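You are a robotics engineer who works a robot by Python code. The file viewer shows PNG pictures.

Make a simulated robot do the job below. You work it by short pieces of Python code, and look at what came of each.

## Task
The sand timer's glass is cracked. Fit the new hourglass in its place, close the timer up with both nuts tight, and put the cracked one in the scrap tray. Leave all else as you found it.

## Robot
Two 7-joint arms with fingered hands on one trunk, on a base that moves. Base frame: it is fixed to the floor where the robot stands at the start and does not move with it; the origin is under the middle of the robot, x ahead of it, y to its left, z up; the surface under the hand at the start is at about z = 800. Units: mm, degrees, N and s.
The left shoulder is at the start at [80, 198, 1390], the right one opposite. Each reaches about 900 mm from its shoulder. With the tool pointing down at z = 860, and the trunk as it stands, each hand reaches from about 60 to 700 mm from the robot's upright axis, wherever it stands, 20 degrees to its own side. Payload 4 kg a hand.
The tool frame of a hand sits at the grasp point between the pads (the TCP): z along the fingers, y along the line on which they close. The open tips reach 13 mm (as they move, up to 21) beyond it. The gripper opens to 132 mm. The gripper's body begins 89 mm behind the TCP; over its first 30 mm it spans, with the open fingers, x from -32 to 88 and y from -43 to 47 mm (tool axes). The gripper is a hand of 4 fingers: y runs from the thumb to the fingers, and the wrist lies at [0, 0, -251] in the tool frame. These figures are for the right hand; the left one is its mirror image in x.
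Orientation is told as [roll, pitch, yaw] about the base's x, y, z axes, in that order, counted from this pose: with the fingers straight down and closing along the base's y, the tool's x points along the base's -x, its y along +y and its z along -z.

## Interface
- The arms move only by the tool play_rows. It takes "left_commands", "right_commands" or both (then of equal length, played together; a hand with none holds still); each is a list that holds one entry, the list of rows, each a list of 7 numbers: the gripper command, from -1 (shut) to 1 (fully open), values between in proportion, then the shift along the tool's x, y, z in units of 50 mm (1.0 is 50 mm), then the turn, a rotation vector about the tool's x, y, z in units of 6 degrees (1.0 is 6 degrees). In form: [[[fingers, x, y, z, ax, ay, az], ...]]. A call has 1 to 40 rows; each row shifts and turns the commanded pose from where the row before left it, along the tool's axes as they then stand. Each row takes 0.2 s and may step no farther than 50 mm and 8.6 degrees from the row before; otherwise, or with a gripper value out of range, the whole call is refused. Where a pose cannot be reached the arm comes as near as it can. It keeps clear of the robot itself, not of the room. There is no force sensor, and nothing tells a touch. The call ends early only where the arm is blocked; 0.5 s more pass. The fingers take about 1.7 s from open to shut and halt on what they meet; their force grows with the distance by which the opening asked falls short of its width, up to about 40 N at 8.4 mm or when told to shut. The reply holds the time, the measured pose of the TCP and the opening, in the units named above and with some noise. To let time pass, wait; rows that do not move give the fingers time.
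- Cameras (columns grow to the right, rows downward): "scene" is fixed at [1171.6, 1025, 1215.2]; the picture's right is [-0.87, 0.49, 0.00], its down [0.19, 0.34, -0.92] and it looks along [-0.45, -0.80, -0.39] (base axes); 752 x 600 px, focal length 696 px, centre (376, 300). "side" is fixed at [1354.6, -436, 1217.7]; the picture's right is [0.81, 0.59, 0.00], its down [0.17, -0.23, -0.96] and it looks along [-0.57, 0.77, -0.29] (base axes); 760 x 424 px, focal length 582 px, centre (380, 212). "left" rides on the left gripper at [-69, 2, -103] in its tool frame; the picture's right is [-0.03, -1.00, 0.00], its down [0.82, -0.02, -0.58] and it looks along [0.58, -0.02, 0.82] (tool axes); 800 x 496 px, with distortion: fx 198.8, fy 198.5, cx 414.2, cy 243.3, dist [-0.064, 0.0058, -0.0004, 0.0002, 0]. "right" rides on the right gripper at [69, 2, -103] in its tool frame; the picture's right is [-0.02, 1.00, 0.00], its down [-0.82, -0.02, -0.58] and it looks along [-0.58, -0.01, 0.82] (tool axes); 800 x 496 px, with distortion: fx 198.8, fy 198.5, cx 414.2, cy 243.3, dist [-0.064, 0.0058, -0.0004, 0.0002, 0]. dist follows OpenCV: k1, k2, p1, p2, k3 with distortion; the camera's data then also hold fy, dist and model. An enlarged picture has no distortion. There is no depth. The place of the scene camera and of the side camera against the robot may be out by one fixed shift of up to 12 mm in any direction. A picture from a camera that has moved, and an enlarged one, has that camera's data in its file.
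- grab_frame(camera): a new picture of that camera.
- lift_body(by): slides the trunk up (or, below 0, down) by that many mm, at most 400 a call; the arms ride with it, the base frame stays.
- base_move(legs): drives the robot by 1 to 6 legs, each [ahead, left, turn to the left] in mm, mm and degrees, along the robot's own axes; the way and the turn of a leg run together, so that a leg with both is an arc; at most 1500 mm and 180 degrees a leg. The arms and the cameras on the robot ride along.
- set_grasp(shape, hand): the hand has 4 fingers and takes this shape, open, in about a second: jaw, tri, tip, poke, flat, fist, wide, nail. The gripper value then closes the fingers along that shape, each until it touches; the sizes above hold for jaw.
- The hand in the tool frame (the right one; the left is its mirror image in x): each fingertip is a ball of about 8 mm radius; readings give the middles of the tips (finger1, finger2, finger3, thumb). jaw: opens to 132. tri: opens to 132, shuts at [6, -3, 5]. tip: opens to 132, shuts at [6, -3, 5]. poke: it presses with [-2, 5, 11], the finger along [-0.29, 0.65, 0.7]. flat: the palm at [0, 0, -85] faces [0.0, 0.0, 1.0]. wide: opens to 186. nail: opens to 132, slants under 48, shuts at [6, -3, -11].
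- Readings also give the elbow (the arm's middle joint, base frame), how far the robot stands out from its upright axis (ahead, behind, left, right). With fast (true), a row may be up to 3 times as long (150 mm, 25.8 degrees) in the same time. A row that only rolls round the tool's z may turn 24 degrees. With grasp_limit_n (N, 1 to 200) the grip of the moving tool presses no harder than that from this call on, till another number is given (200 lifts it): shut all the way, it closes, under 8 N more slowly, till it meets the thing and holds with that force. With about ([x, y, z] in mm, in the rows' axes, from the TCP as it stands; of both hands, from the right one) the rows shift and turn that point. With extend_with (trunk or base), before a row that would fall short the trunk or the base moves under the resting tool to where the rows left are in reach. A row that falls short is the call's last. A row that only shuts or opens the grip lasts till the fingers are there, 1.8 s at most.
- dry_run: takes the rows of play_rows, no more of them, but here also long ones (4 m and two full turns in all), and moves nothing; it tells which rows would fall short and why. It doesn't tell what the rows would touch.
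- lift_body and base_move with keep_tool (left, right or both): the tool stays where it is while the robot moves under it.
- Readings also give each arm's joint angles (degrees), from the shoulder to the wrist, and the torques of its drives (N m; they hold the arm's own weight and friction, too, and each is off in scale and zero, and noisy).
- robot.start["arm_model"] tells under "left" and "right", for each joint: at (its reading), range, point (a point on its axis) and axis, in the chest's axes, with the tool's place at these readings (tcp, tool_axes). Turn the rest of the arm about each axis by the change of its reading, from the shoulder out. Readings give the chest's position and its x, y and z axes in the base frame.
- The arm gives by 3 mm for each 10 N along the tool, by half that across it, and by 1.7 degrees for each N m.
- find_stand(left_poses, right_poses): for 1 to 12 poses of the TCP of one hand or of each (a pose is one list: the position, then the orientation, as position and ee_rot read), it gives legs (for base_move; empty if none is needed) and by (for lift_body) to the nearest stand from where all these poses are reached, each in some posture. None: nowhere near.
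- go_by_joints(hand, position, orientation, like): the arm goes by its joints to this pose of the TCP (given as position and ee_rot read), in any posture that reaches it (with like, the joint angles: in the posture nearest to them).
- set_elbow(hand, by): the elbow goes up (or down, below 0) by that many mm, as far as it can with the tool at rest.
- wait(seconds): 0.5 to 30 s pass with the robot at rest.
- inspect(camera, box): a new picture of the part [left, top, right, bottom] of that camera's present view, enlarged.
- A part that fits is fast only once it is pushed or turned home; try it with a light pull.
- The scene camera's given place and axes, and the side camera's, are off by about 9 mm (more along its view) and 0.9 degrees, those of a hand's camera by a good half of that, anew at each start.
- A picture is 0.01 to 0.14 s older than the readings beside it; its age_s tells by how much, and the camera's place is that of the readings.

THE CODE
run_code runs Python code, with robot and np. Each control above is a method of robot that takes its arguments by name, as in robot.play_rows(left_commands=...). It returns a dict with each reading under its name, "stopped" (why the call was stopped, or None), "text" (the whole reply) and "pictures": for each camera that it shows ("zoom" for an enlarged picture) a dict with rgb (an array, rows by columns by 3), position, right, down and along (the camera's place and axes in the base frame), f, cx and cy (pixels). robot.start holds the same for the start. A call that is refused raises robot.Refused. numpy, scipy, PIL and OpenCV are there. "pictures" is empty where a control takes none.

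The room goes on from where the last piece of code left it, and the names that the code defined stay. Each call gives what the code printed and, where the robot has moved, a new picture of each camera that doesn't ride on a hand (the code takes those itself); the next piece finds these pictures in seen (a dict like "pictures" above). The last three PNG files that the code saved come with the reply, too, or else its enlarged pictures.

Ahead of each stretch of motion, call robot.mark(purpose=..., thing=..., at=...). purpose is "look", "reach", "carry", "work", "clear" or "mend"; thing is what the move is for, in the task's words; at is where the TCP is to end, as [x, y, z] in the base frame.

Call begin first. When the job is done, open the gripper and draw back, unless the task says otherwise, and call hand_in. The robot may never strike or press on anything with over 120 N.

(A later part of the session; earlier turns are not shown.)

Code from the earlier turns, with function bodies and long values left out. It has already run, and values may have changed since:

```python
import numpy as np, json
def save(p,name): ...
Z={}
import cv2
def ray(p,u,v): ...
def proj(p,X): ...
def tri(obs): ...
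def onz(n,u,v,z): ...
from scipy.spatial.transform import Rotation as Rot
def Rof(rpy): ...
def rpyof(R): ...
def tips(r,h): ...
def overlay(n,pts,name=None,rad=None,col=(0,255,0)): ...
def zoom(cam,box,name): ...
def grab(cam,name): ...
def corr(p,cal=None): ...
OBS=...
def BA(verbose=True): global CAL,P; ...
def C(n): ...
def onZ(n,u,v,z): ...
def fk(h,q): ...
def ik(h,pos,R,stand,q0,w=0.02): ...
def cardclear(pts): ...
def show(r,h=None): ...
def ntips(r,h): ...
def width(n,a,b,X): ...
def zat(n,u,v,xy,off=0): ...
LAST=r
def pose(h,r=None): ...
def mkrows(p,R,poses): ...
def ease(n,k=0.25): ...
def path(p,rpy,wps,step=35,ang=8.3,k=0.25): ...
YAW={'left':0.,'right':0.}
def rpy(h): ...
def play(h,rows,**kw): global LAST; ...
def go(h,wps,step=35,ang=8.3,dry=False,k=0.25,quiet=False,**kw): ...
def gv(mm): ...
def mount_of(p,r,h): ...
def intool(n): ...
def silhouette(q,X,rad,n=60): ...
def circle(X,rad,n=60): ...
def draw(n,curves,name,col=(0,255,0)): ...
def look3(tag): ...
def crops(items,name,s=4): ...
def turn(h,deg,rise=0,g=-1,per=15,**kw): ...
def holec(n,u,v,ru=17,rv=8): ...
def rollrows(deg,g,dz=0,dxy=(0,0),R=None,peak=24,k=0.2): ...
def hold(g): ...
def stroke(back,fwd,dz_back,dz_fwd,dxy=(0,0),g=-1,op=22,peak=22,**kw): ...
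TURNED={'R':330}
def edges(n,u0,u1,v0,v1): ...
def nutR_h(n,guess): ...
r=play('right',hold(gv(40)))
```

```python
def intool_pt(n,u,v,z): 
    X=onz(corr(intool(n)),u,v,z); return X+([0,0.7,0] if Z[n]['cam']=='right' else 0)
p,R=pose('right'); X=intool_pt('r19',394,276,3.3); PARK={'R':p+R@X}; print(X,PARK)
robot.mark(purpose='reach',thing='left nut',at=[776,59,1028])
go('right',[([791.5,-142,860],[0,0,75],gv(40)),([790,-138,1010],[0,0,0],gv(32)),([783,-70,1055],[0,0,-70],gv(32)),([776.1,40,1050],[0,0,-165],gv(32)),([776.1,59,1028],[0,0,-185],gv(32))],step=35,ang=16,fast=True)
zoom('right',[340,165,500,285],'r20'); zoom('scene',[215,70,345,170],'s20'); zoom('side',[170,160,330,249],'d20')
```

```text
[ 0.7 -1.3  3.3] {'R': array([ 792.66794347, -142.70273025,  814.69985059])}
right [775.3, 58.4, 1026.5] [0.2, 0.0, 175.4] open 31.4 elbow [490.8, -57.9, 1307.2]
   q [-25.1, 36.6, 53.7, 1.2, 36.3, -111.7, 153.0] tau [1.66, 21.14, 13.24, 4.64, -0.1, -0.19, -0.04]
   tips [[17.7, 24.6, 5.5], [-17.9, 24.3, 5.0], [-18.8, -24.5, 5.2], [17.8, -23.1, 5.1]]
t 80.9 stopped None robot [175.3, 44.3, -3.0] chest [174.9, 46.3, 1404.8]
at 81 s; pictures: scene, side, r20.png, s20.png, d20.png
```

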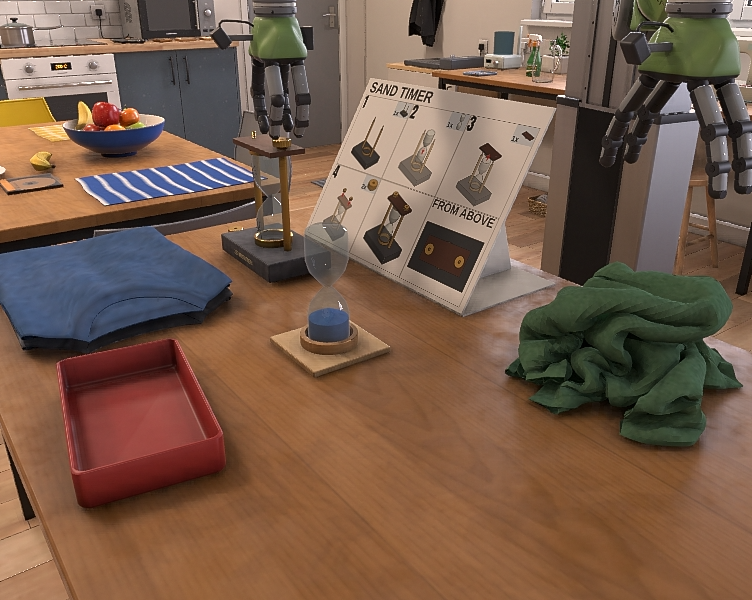

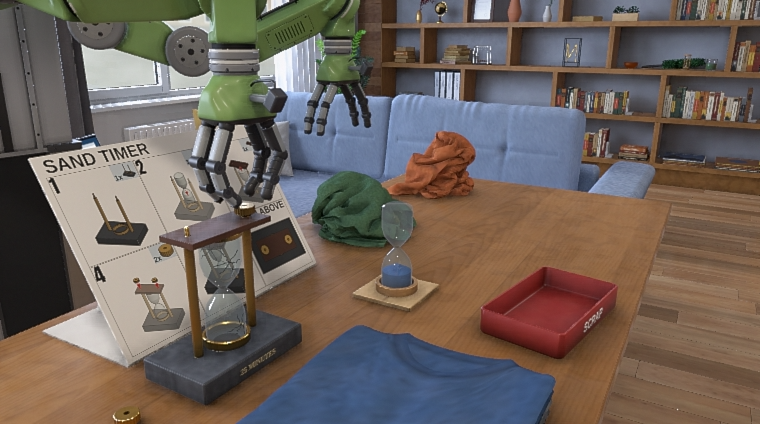

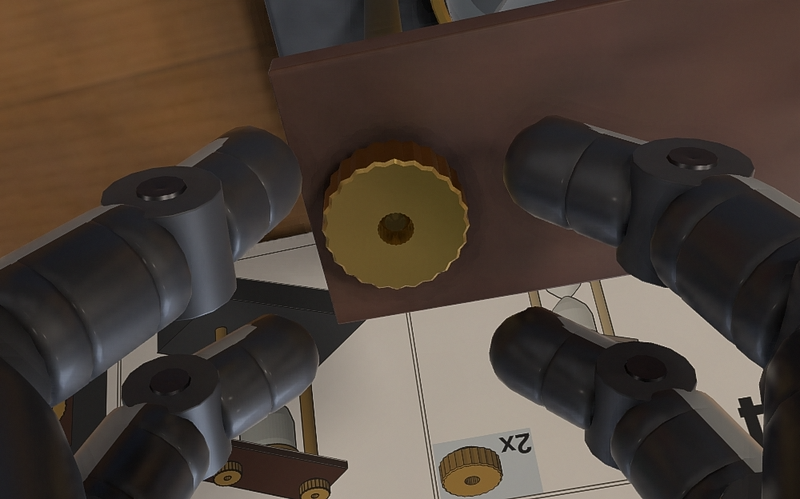

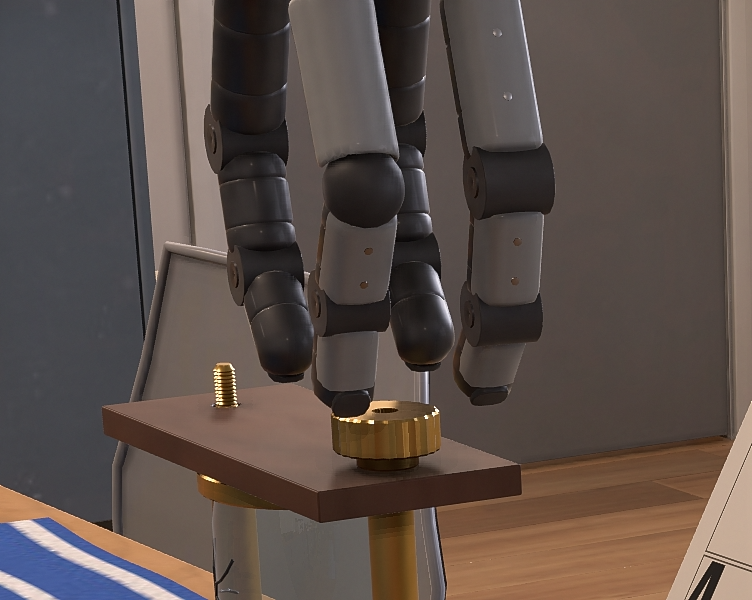

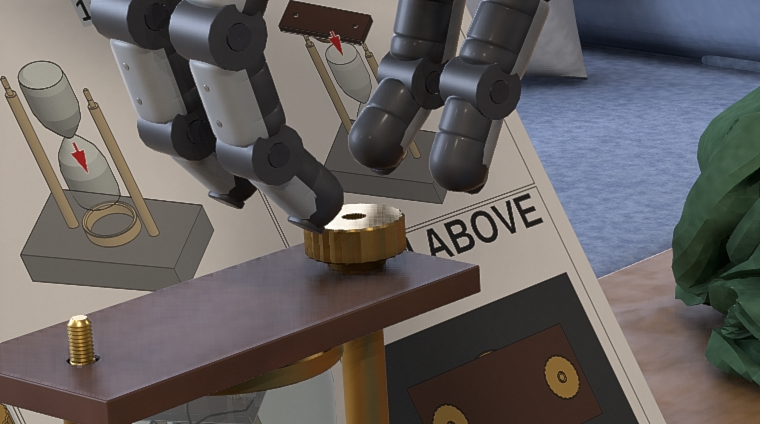

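```python
X=intool_pt('r20',396,229,19.3); print(X)
def rel(h,d,g,n=3,yaw=0):
    """shift by d (tool axes as they stand now), eased, with an optional turn"""
    f=np.diff(np.r_[0,ease(n,0.4)]); rows=[]; a=0
    for x in f:
        dd=Rot.from_euler('z',a,degrees=True).apply(np.array(d,float))*x/50; rows.append([g,*map(float,dd),0,0,float(-yaw*x/6)]); a+=yaw*x
    YAW[h]+=yaw; return rows
robot.mark(purpose='reach',thing='left nut',at=[776,59,1009.5])
r=play('right',rel('right',[X[0],X[1],17.2],gv(26),4,yaw=-10)); show(r,'right')
def look3L(tag):
    zoom('right',[340,165,500,285],'r'+tag); zoom('scene',[195,80,325,180],'s'+tag); zoom('side',[170,170,330,259],'d'+tag)
look3L('21')
```

```text
[ 0.9 -0.6 19.3]
right [775.8, 59.4, 1008.4] [0.1, 0.0, 165.2] open 26.0 elbow [489.0, -56.9, 1300.9]
   q [-25.2, 36.9, 51.4, 1.1, 34.7, -108.5, 161.6] tau [1.29, 21.22, 14.11, 4.94, -0.4, -0.08, -0.08]
   tips [[18.1, 21.0, 5.3], [-18.0, 21.0, 5.4], [-17.6, -21.2, 5.5], [18.4, -20.2, 5.1]]
t 82.2 stopped None robot [175.3, 44.3, -3.0] chest [174.9, 46.4, 1404.8]
at 82 s; pictures: scene, side, r21.png, s21.png, d21.png
```

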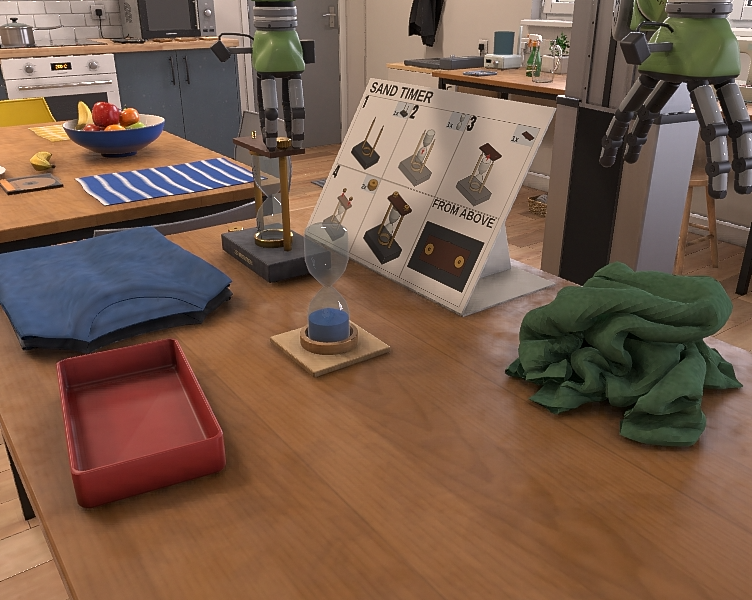

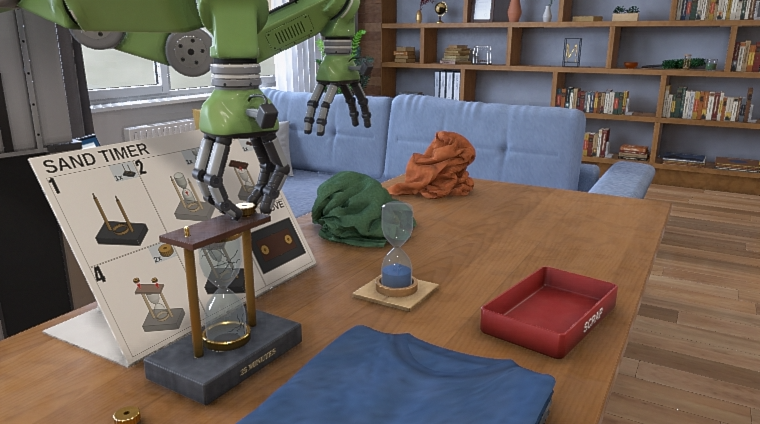

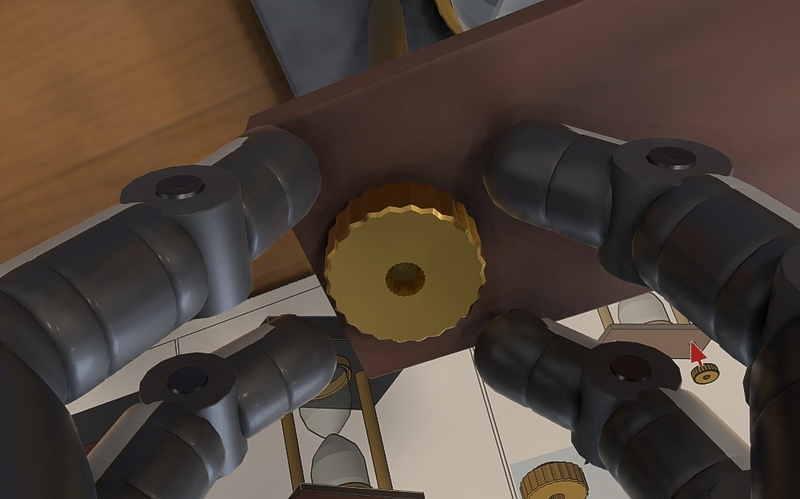

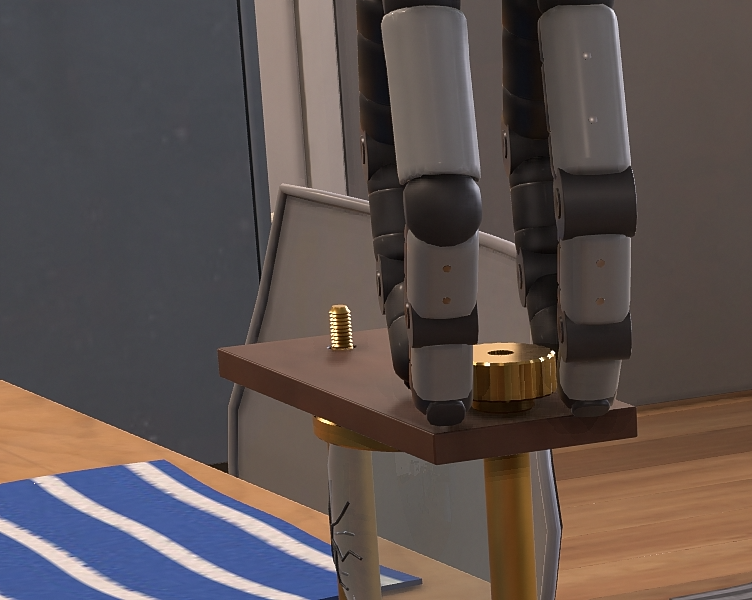

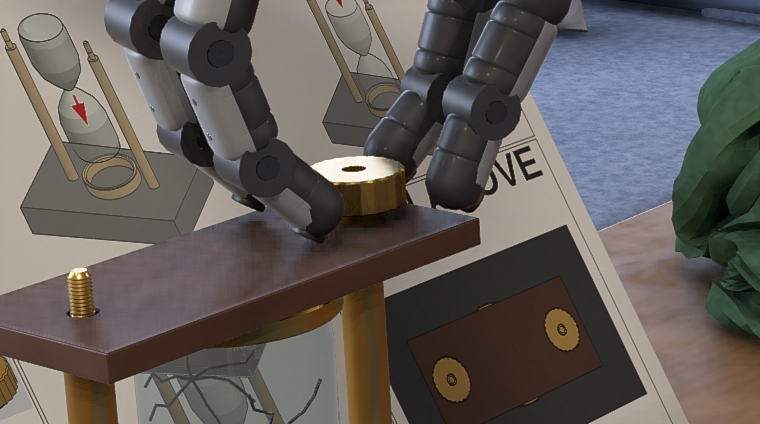

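```python
X=intool_pt('r21',405.5,279,1.8); print(X)
def pinshift(n,ref='s21',box=(322,298,362,345)):
    a=np.asarray(Z[ref]['rgb']).astype(np.float32); b=np.asarray(Z[n]['rgb']).astype(np.float32); u0,v0,u1,v1=box; m=25
    s=cv2.matchTemplate(b[v0-m:v1+m,u0-m:u1+m],a[v0:v1,u0:u1],cv2.TM_CCOEFF_NORMED); v,u=np.unravel_index(s.argmax(),s.shape); return int(u-m),int(v-m),round(float(s.max()),2)
robot.mark(purpose='work',thing='left nut',at=[776,59,1009.5])
r=play('right',[[gv(20),0.7*X[0]/50,0.7*X[1]/50,0,0,0,0]]+hold(-1)*2+rel('right',[0,0,0],-1,4,yaw=25),grasp_limit_n=25); show(r,'right')
look3L('22'); ps=pinshift('s22'); print(ps); TURNED['L']=25
if abs(ps[0])<5 and abs(ps[1])<4:
    rows,_=rollrows(300,-1,1.0,(0,0),pose('right')[1],peak=22); r=play('right',rows,fast=True); YAW['right']+=300; TURNED['L']+=300; show(r,'right'); look3L('23'); print(pinshift('s23'))
```

```text
[1.  0.6 1.8]
right [776.0, 59.0, 1010.1] [0.3, 0.0, -170.3] open 0.0 elbow [490.6, -56.8, 1293.9]
   q [-25.1, 36.6, 49.6, 4.4, 35.6, -110.4, 138.0] tau [2.12, 20.78, 12.41, 4.77, -0.43, 0.14, -0.15]
   tips [[17.9, 6.2, 4.2], [-17.9, 0.9, 1.8], [-17.8, -8.0, 4.6], [19.2, -3.0, 4.1]]
t 84.4 stopped None robot [175.3, 44.2, -3.0] chest [174.3, 45.4, 1404.7]
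(0, 0, 0.84)
right [776.5, 58.9, 1010.6] [0.1, 0.2, 130.3] open 0.0 elbow [490.8, -57.3, 1226.0]
   q [-25.1, 38.7, 23.1, 42.1, 47.1, -130.4, -151.1] tau [2.15, 19.97, 12.72, 4.57, -0.97, -0.57, -0.14]
   tips [[18.2, 4.5, 3.9], [-17.9, 0.9, 1.8], [-17.8, -8.0, 4.6], [19.0, -0.8, 2.7]]
t 88.0 stopped None robot [175.3, 44.3, -3.0] chest [174.8, 45.8, 1404.7]
(0, 0, 1.0)
at 88 s; pictures: scene, side, r23.png, s23.png, d23.png
```

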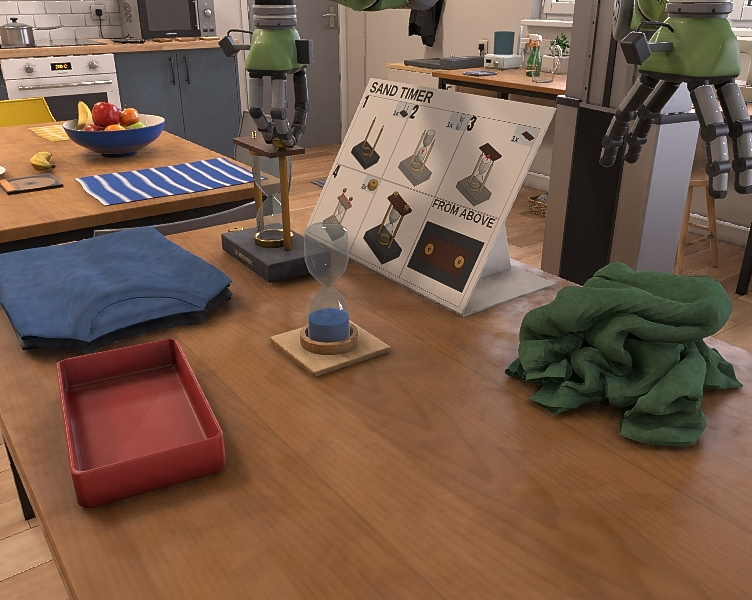

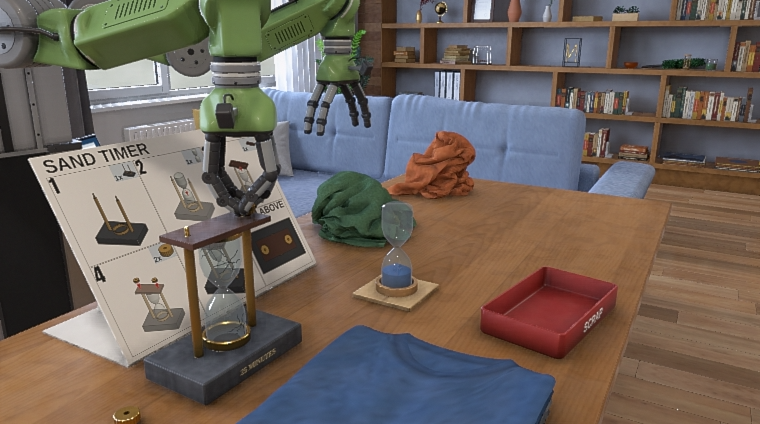

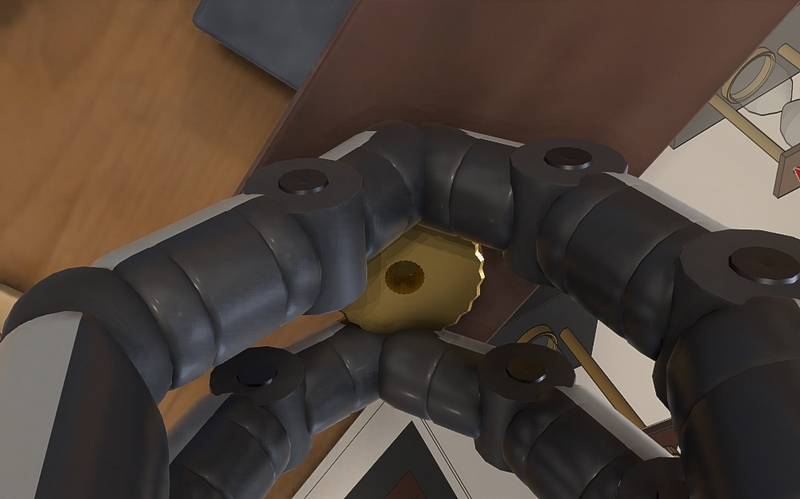

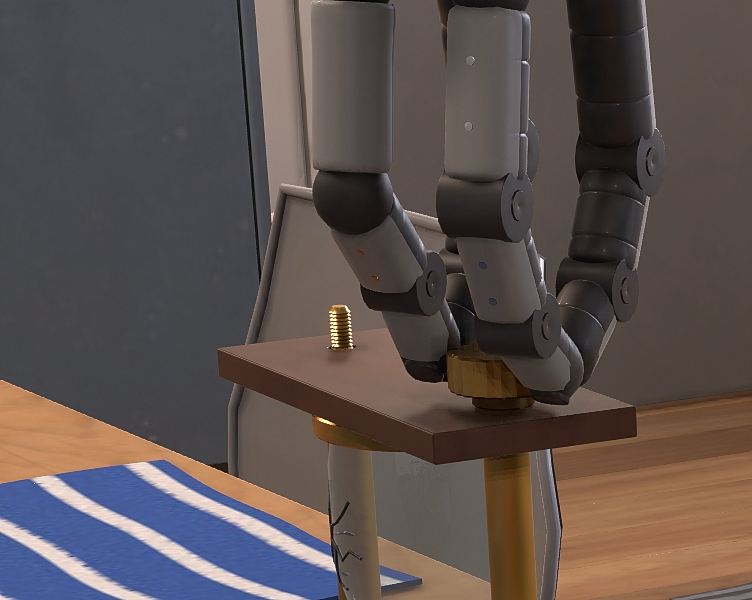

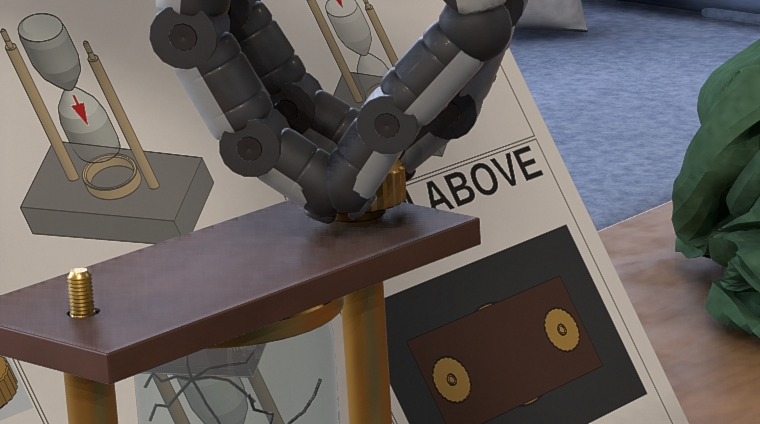

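```python
EL=edges('s5',480,496,385,408)
def nutL_h(n,guess):
    v=int(EL-guess*3.85); return round((EL-edges(n,480,496,v-8,v+6))/3.88,2)
print(EL,nutL_h('s23',0.9))
j7=LAST['right_joint angles'][6]
r=stroke(-(165-j7),328,-0.7,0.9,g=-1,op=30,grasp_limit_n=7); TURNED['L']+=328; show(r,'right'); look3L('24'); print(pinshift('s24'),TURNED['L']/360,nutL_h('s24',TURNED['L']/360))
```

```text
400.15 0.79
right [775.0, 59.1, 1008.9] [-0.1, 0.1, 142.5] open 0.0 elbow [489.6, -56.0, 1226.3]
   q [-25.1, 38.7, 22.5, 42.7, 47.4, -130.8, -163.0] tau [2.14, 22.42, 14.47, 4.82, -0.79, -0.31, 0.03]
   tips [[18.6, 6.5, 6.1], [-18.2, 4.6, 4.4], [-17.9, -6.9, 4.6], [17.6, -1.3, 3.8]]
t 97.5 stopped None robot [175.3, 44.2, -3.0] chest [174.7, 45.3, 1404.2]
(0, 0, 1.0) 1.8138888888888889 1.69
at 97 s; pictures: scene, side, r24.png, s24.png, d24.png
```

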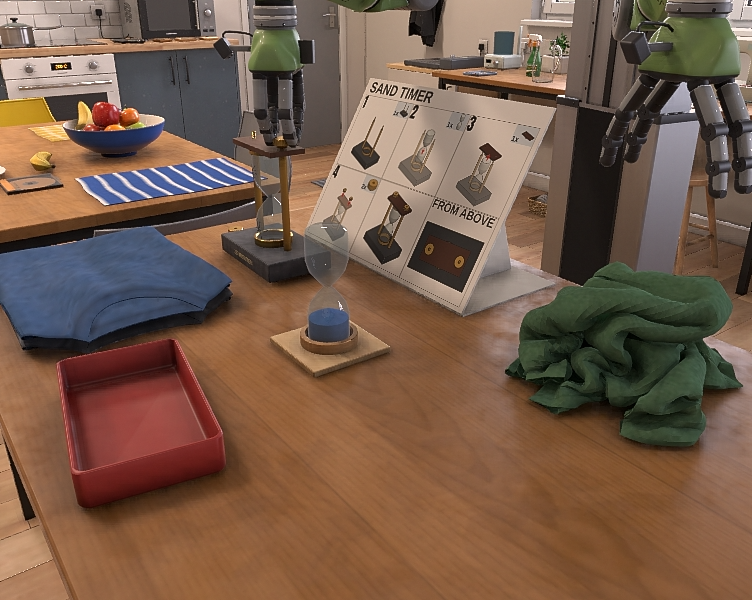

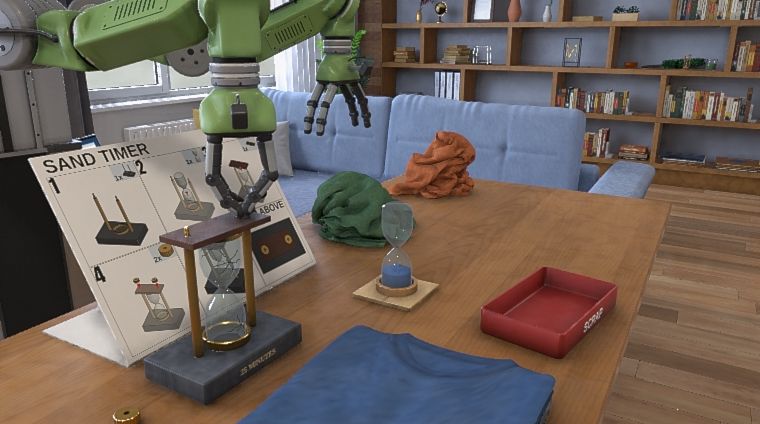

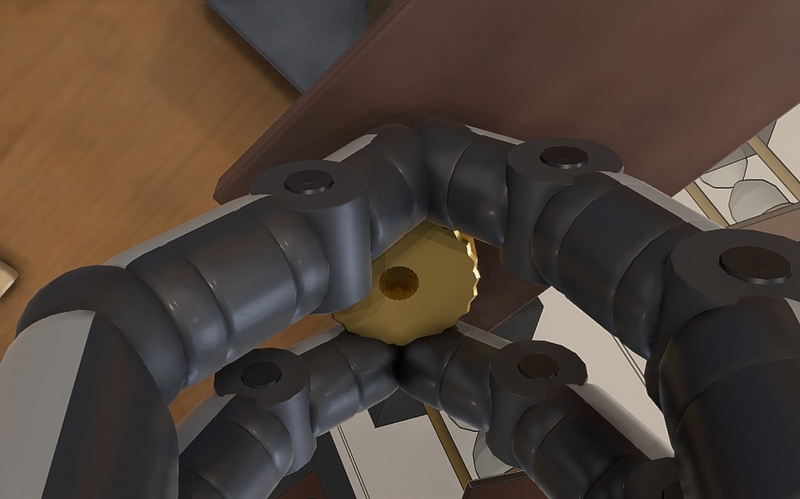

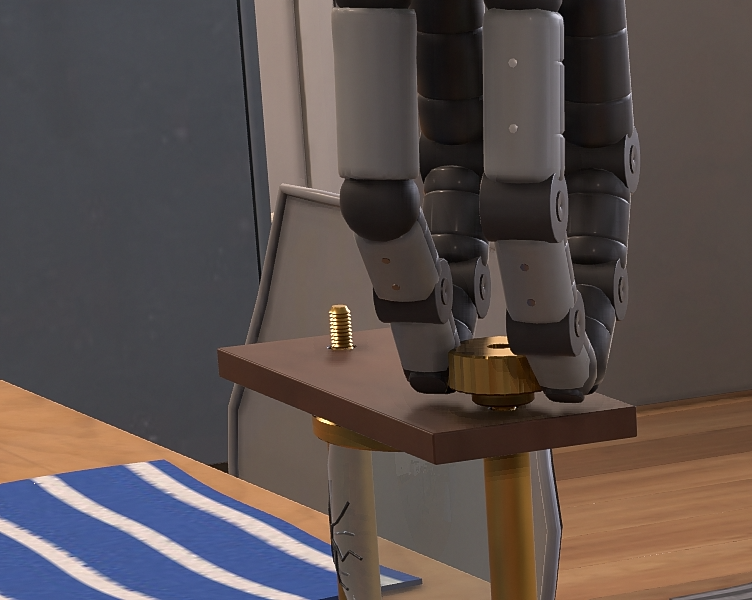

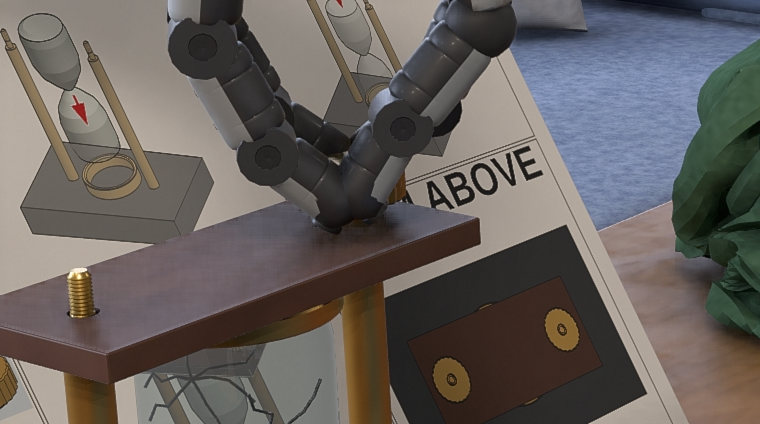

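```python
j7=LAST['right_joint angles'][6]; back=-(165-j7)
a,R=rollrows(back,gv(30),0,(0,0),pose('right')[1])
r=play('right',hold(gv(30))+a+hold(gv(30))+hold(gv(5)),fast=True,grasp_limit_n=4); YAW['right']+=back; show(r,'right'); look3L('25')
```

```text
right [775.5, 59.5, 1009.4] [0.1, 0.1, 174.1] open 6.5 elbow [489.5, -57.3, 1300.9]
   q [-25.1, 37.1, 51.5, 1.1, 34.9, -109.1, 153.1] tau [1.42, 21.84, 13.74, 5.3, -0.3, -0.04, 0.0]
   tips [[18.7, 7.8, 4.3], [-17.7, 8.5, 4.1], [-18.2, -8.1, 3.4], [18.8, -8.2, 4.5]]
t 103.3 stopped None robot [175.3, 44.2, -3.0] chest [174.7, 45.1, 1403.3]
at 103 s; pictures: scene, side, r25.png, s25.png, d25.png
```

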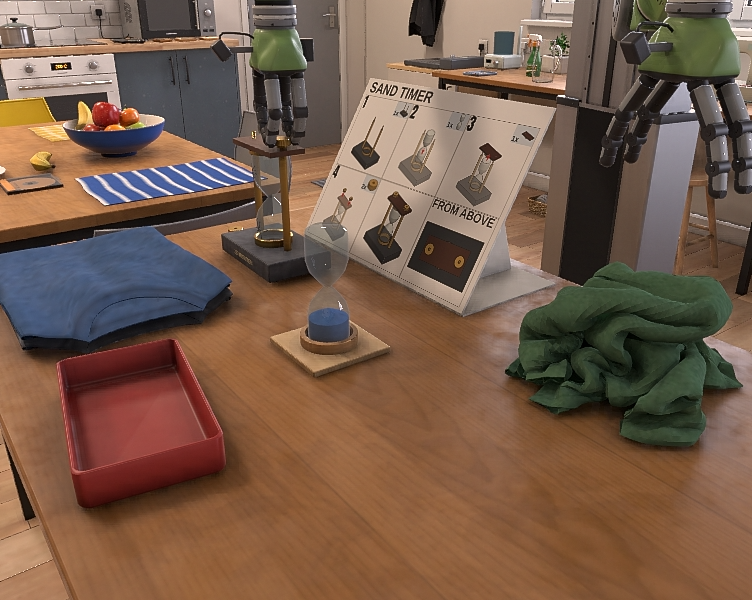

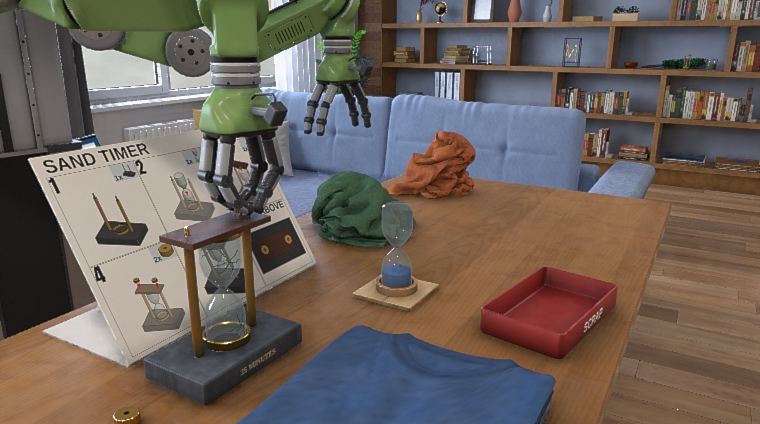

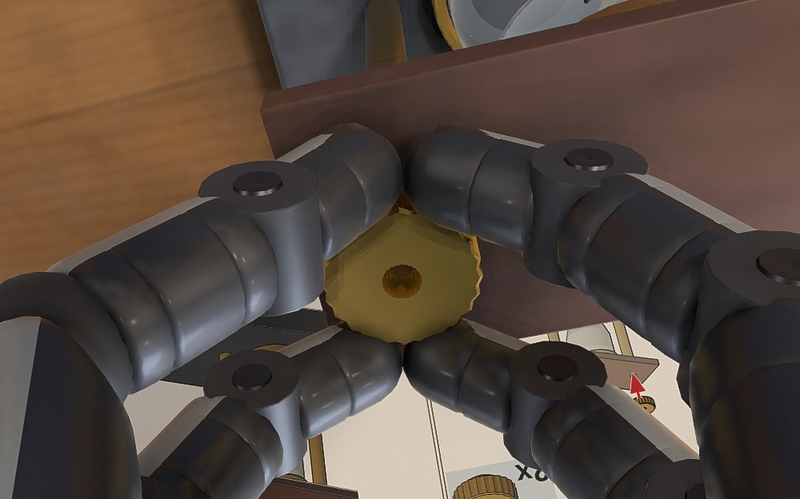

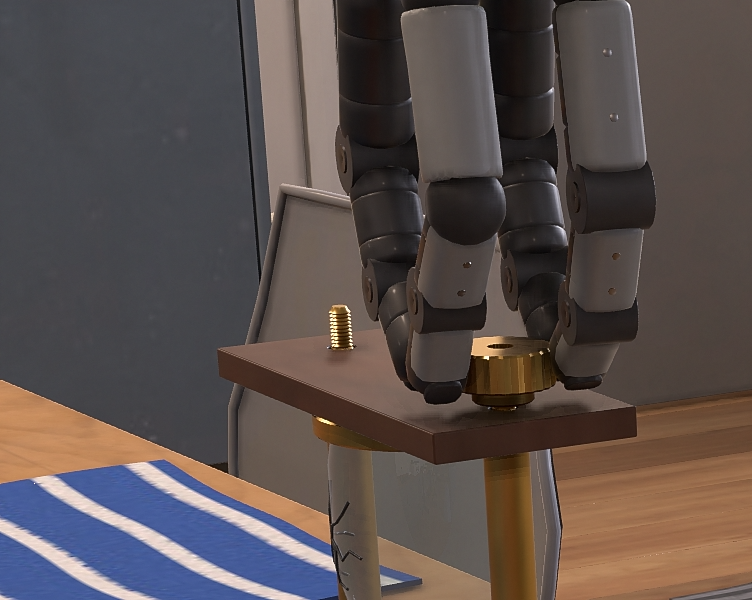

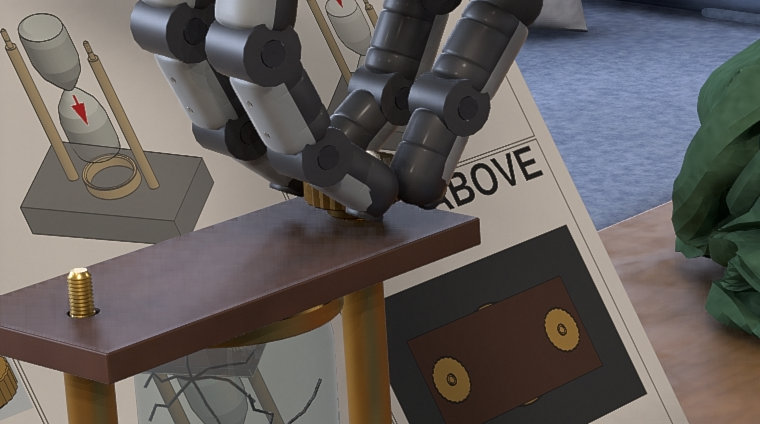

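```python
print(YAW)
fwd=143-YAW['right']
rows,_=rollrows(fwd,gv(5),0.95,(0,0),pose('right')[1],peak=22); r=play('right',rows,fast=True); YAW['right']+=fwd; TURNED['L']+=fwd
show(r,'right'); look3L('26'); print(pinshift('s26'),TURNED['L']/360,nutL_h('s26',TURNED['L']/360))
```

```text
{'left': 0.0, 'right': -186.10000000000002}
right [777.4, 59.1, 1011.6] [0.2, 0.0, 143.4] open 5.3 elbow [489.2, -56.4, 1224.9]
   q [-25.0, 39.2, 22.4, 42.7, 47.9, -131.4, -163.4] tau [2.07, 21.53, 13.87, 4.52, -0.75, -0.45, 0.07]
   tips [[17.6, 9.3, 4.4], [-18.1, 9.1, 5.3], [-17.0, -9.2, 3.8], [18.4, -10.4, 4.9]]
t 107.4 stopped None robot [175.3, 44.3, -3.0] chest [174.7, 46.1, 1403.6]
(0, 0, 0.99) 2.7280555555555557 2.13
at 107 s; pictures: scene, side, r26.png, s26.png, d26.png
```

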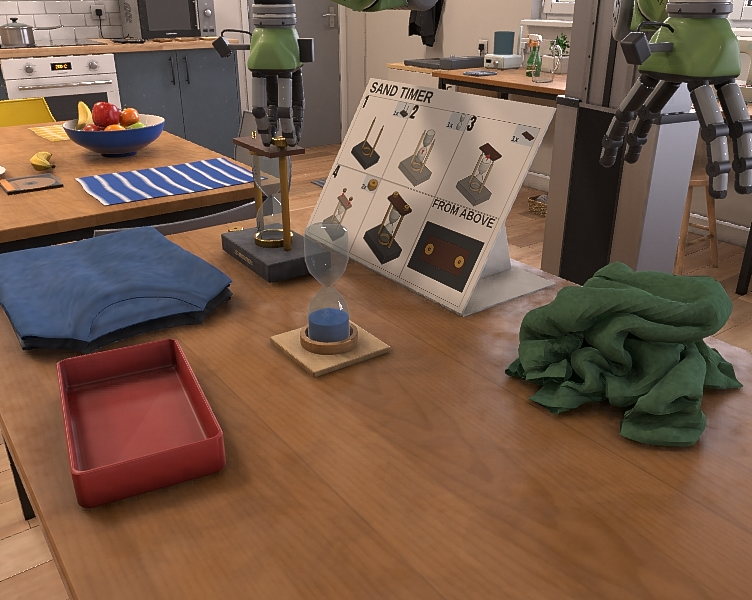

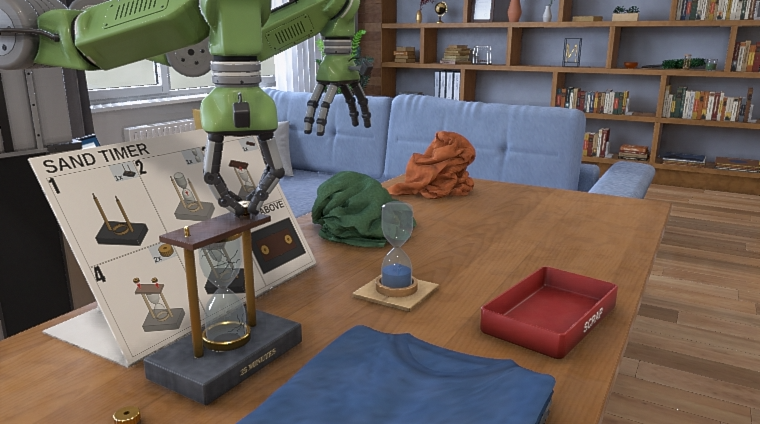

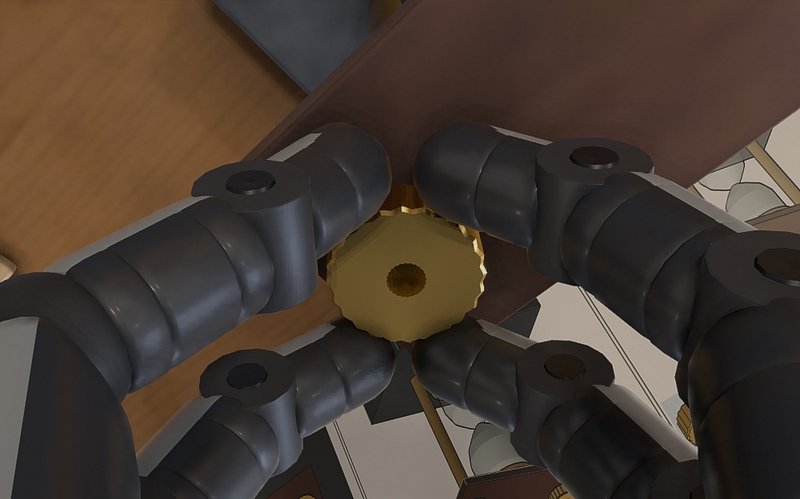

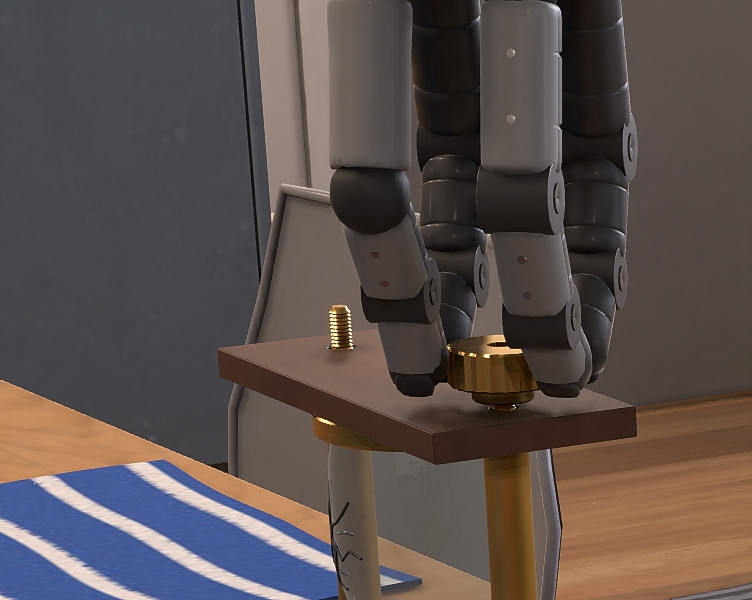

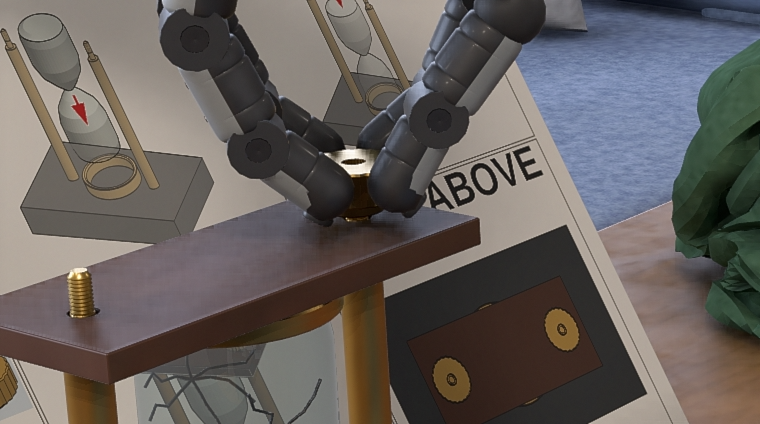

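```python
r=stroke(-196-YAW['right'],342,-0.8,0.95,g=-1,op=28,grasp_limit_n=12); show(r,'right'); look3L('27'); h=nutL_h('s27',3.05); print(pinshift('s27'),h)
if abs(h-3.08)<0.3 and not r['stopped']:
    r=stroke(-342,342,0,1.7,g=-1,op=28,grasp_limit_n=12); show(r,'right'); look3L('28'); print(pinshift('s28'),nutL_h('s28',4.2))
```

```text
right [775.5, 59.7, 1011.2] [0.0, -0.1, 146.6] open 0.2 elbow [491.1, -55.9, 1221.1]
   q [-25.0, 39.2, 21.4, 44.3, 48.6, -132.3, -166.0] tau [2.4, 24.49, 15.14, 5.16, -1.04, -0.57, -0.01]
   tips [[16.9, 7.6, 3.3], [-17.6, 5.4, 3.6], [-18.3, -5.6, 4.8], [20.2, -3.5, 3.9]]
t 117.0 stopped None robot [175.3, 44.2, -3.0] chest [175.0, 46.0, 1403.2]
(0, 0, 1.0) 3.0
right [775.5, 58.9, 1011.8] [-0.1, 0.1, 146.1] open 0.2 elbow [491.1, -55.9, 1221.1]
   q [-25.1, 39.2, 21.5, 44.3, 48.7, -132.5, -165.4] tau [1.56, 24.78, 15.57, 6.26, -0.44, -0.06, 0.01]
   tips [[18.0, 5.3, 6.0], [-17.6, 5.4, 3.6], [-18.3, -5.6, 4.8], [18.3, -3.6, 4.7]]
t 126.7 stopped None robot [175.3, 44.2, -3.0] chest [173.5, 45.9, 1402.0]
(0, 0, 1.0) 4.0
at 127 s; pictures: scene, side, r28.png, s28.png, d28.png
```

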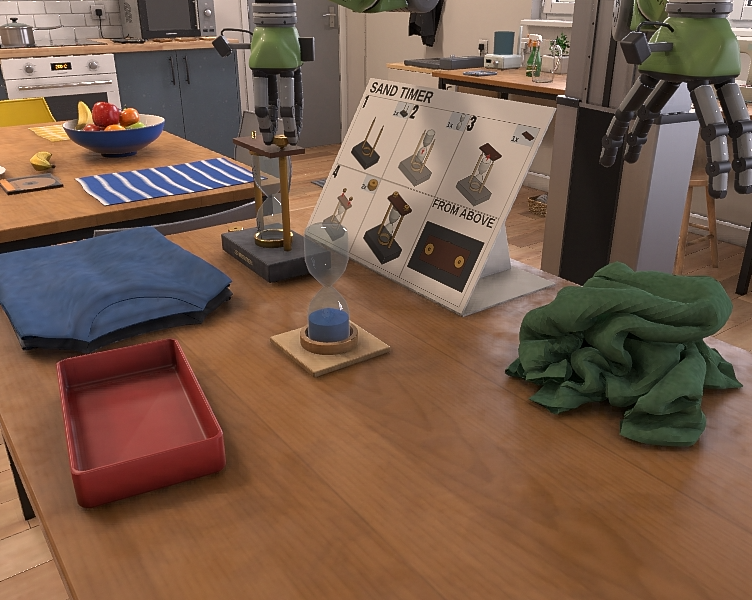

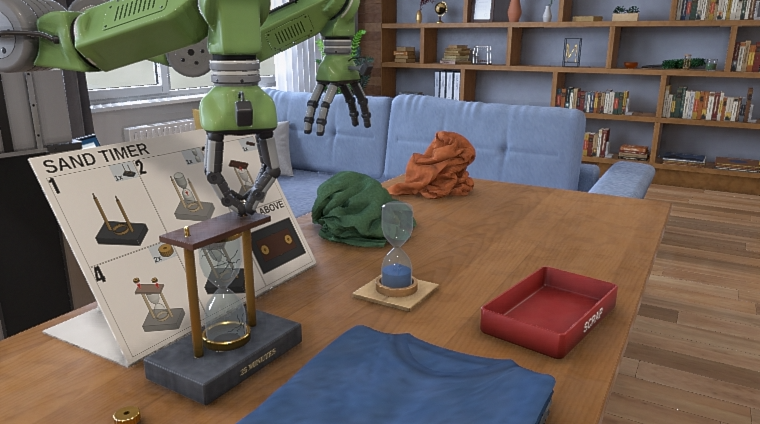

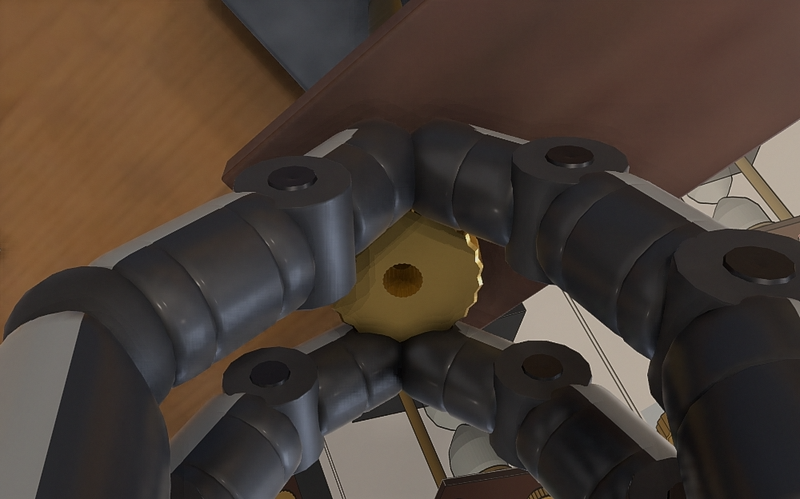

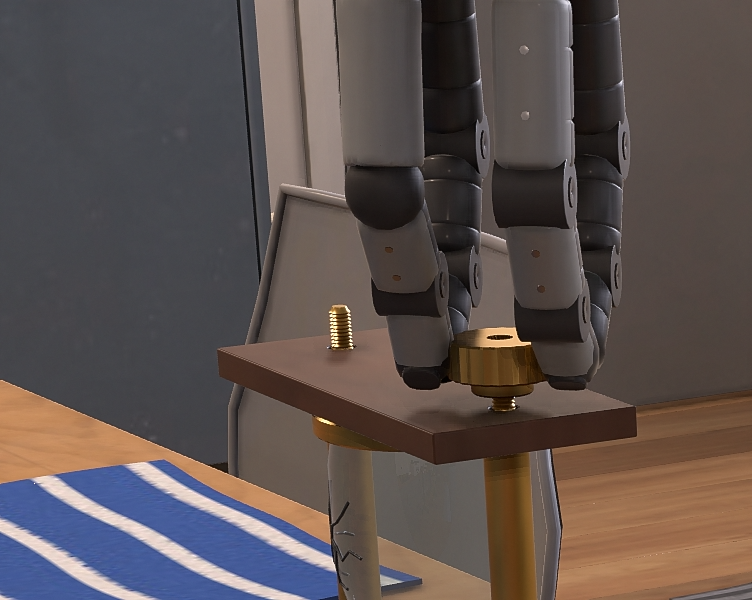

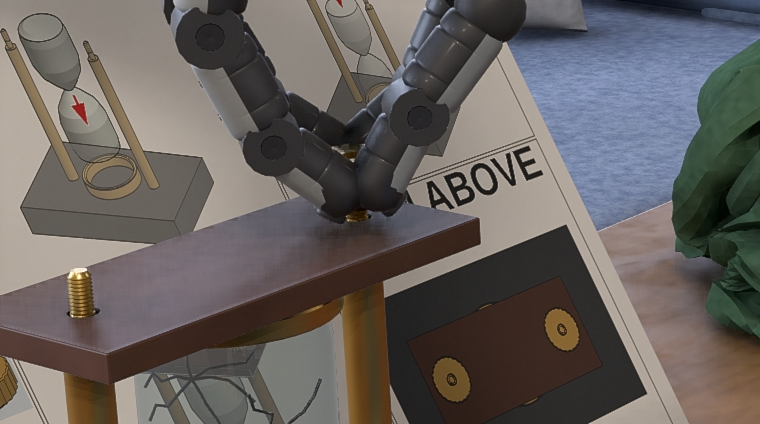

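```python
r=stroke(-200,200,-0.4,1.0,g=-1,op=28,grasp_limit_n=12); show(r,'right'); look3L('29'); print(pinshift('s29'),nutL_h('s29',4.8))
```

```text
right [776.9, 58.4, 1014.7] [0.3, 0.3, 146.4] open 0.2 elbow [492.2, -56.6, 1225.4]
   q [-25.2, 37.8, 26.3, 40.2, 47.5, -131.4, -166.4] tau [1.02, 20.91, 14.79, 4.77, -0.46, -0.19, 0.02]
   tips [[17.4, 5.5, 4.9], [-17.6, 5.4, 3.6], [-17.7, -5.9, 4.1], [18.7, -4.9, 4.8]]
t 133.4 stopped None robot [175.3, 44.2, -3.0] chest [174.8, 44.7, 1401.1]
(0, 0, 1.0) 6.34
at 133 s; pictures: scene, side, r29.png, s29.png, d29.png
```

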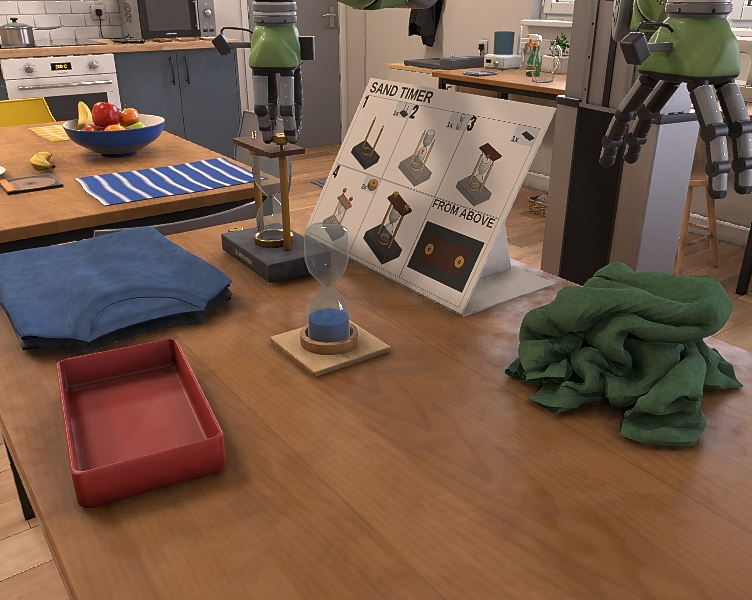

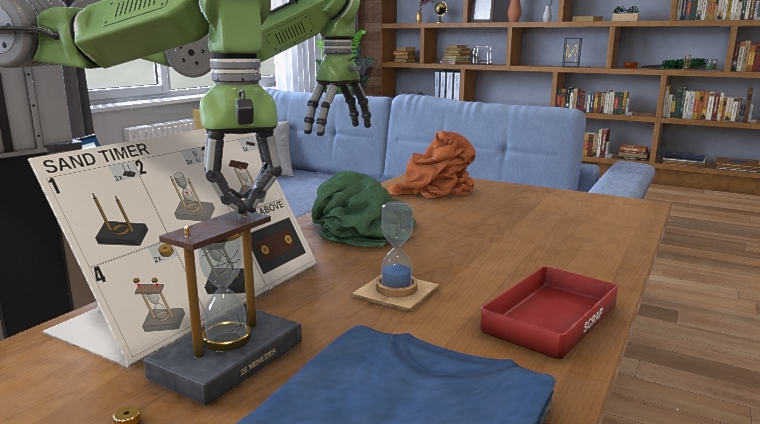

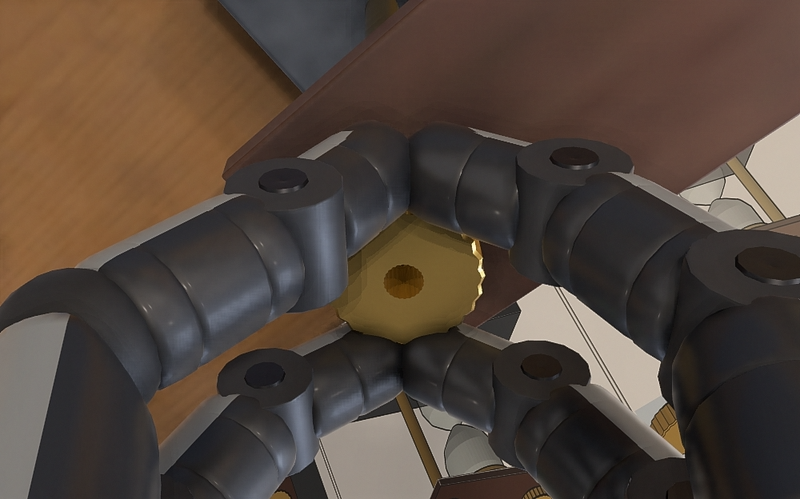

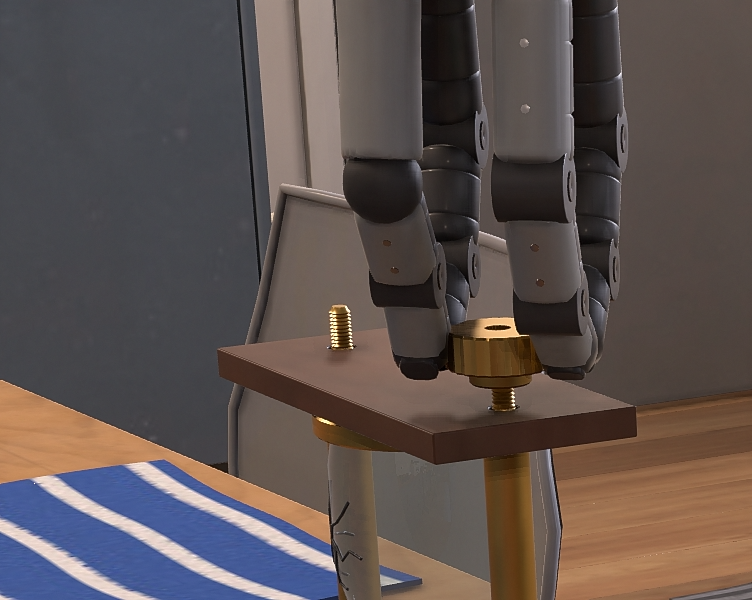

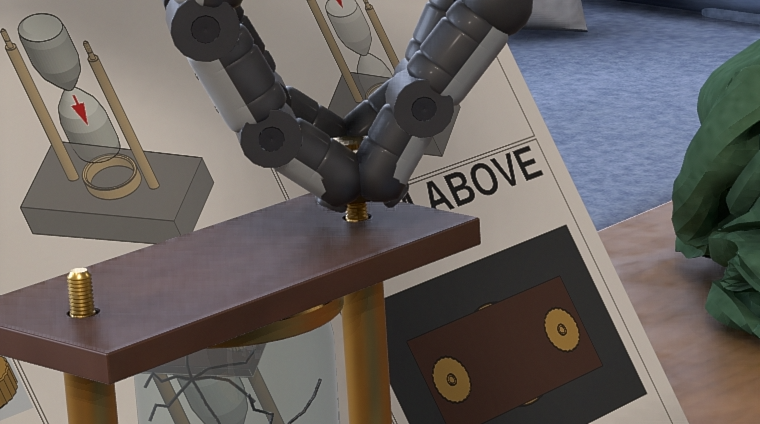

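```python
def armpts(h):
    A=np.array(LAST['chest axes']).T; return fk(h,LAST[h+'_joint angles'])[2]@A.T+np.array(LAST['chest position'])
robot.mark(purpose='carry',thing='left nut',at=[748,-180,816.5])
p,R=pose('right')
r=play('right',[[-1,0,0,-d/50,0,0,0] for d in (3,5,8)])
go('right',[([772,30,1050],[0,0,130],-1),([755,-130,1045],[0,0,60],-1),([748,-180,990],[0,0,25],-1),([748,-180,870],[0,0,0],-1)],step=35,ang=12,fast=True)
print('clear',cardclear(armpts('right')))
zoom('right',[340,165,500,285],'r30')
```

```text
right [746.2, -179.0, 867.6] [-0.1, -0.1, 0.0] open 0.2 elbow [441.4, -162.6, 1175.7]
   q [-0.5, 14.5, 42.1, 29.4, 32.5, -103.7, -60.2] tau [0.5, 17.06, 11.88, 4.12, -0.2, -0.12, -0.1]
   tips [[17.4, 5.5, 4.9], [-17.6, 5.4, 3.6], [-17.7, -5.9, 4.1], [19.3, -4.8, 4.9]]
t 138.5 stopped None robot [175.3, 44.3, -3.0] chest [173.0, 45.1, 1399.9]
clear 100.44486388964927
at 139 s; pictures: scene, side, r30.png
```

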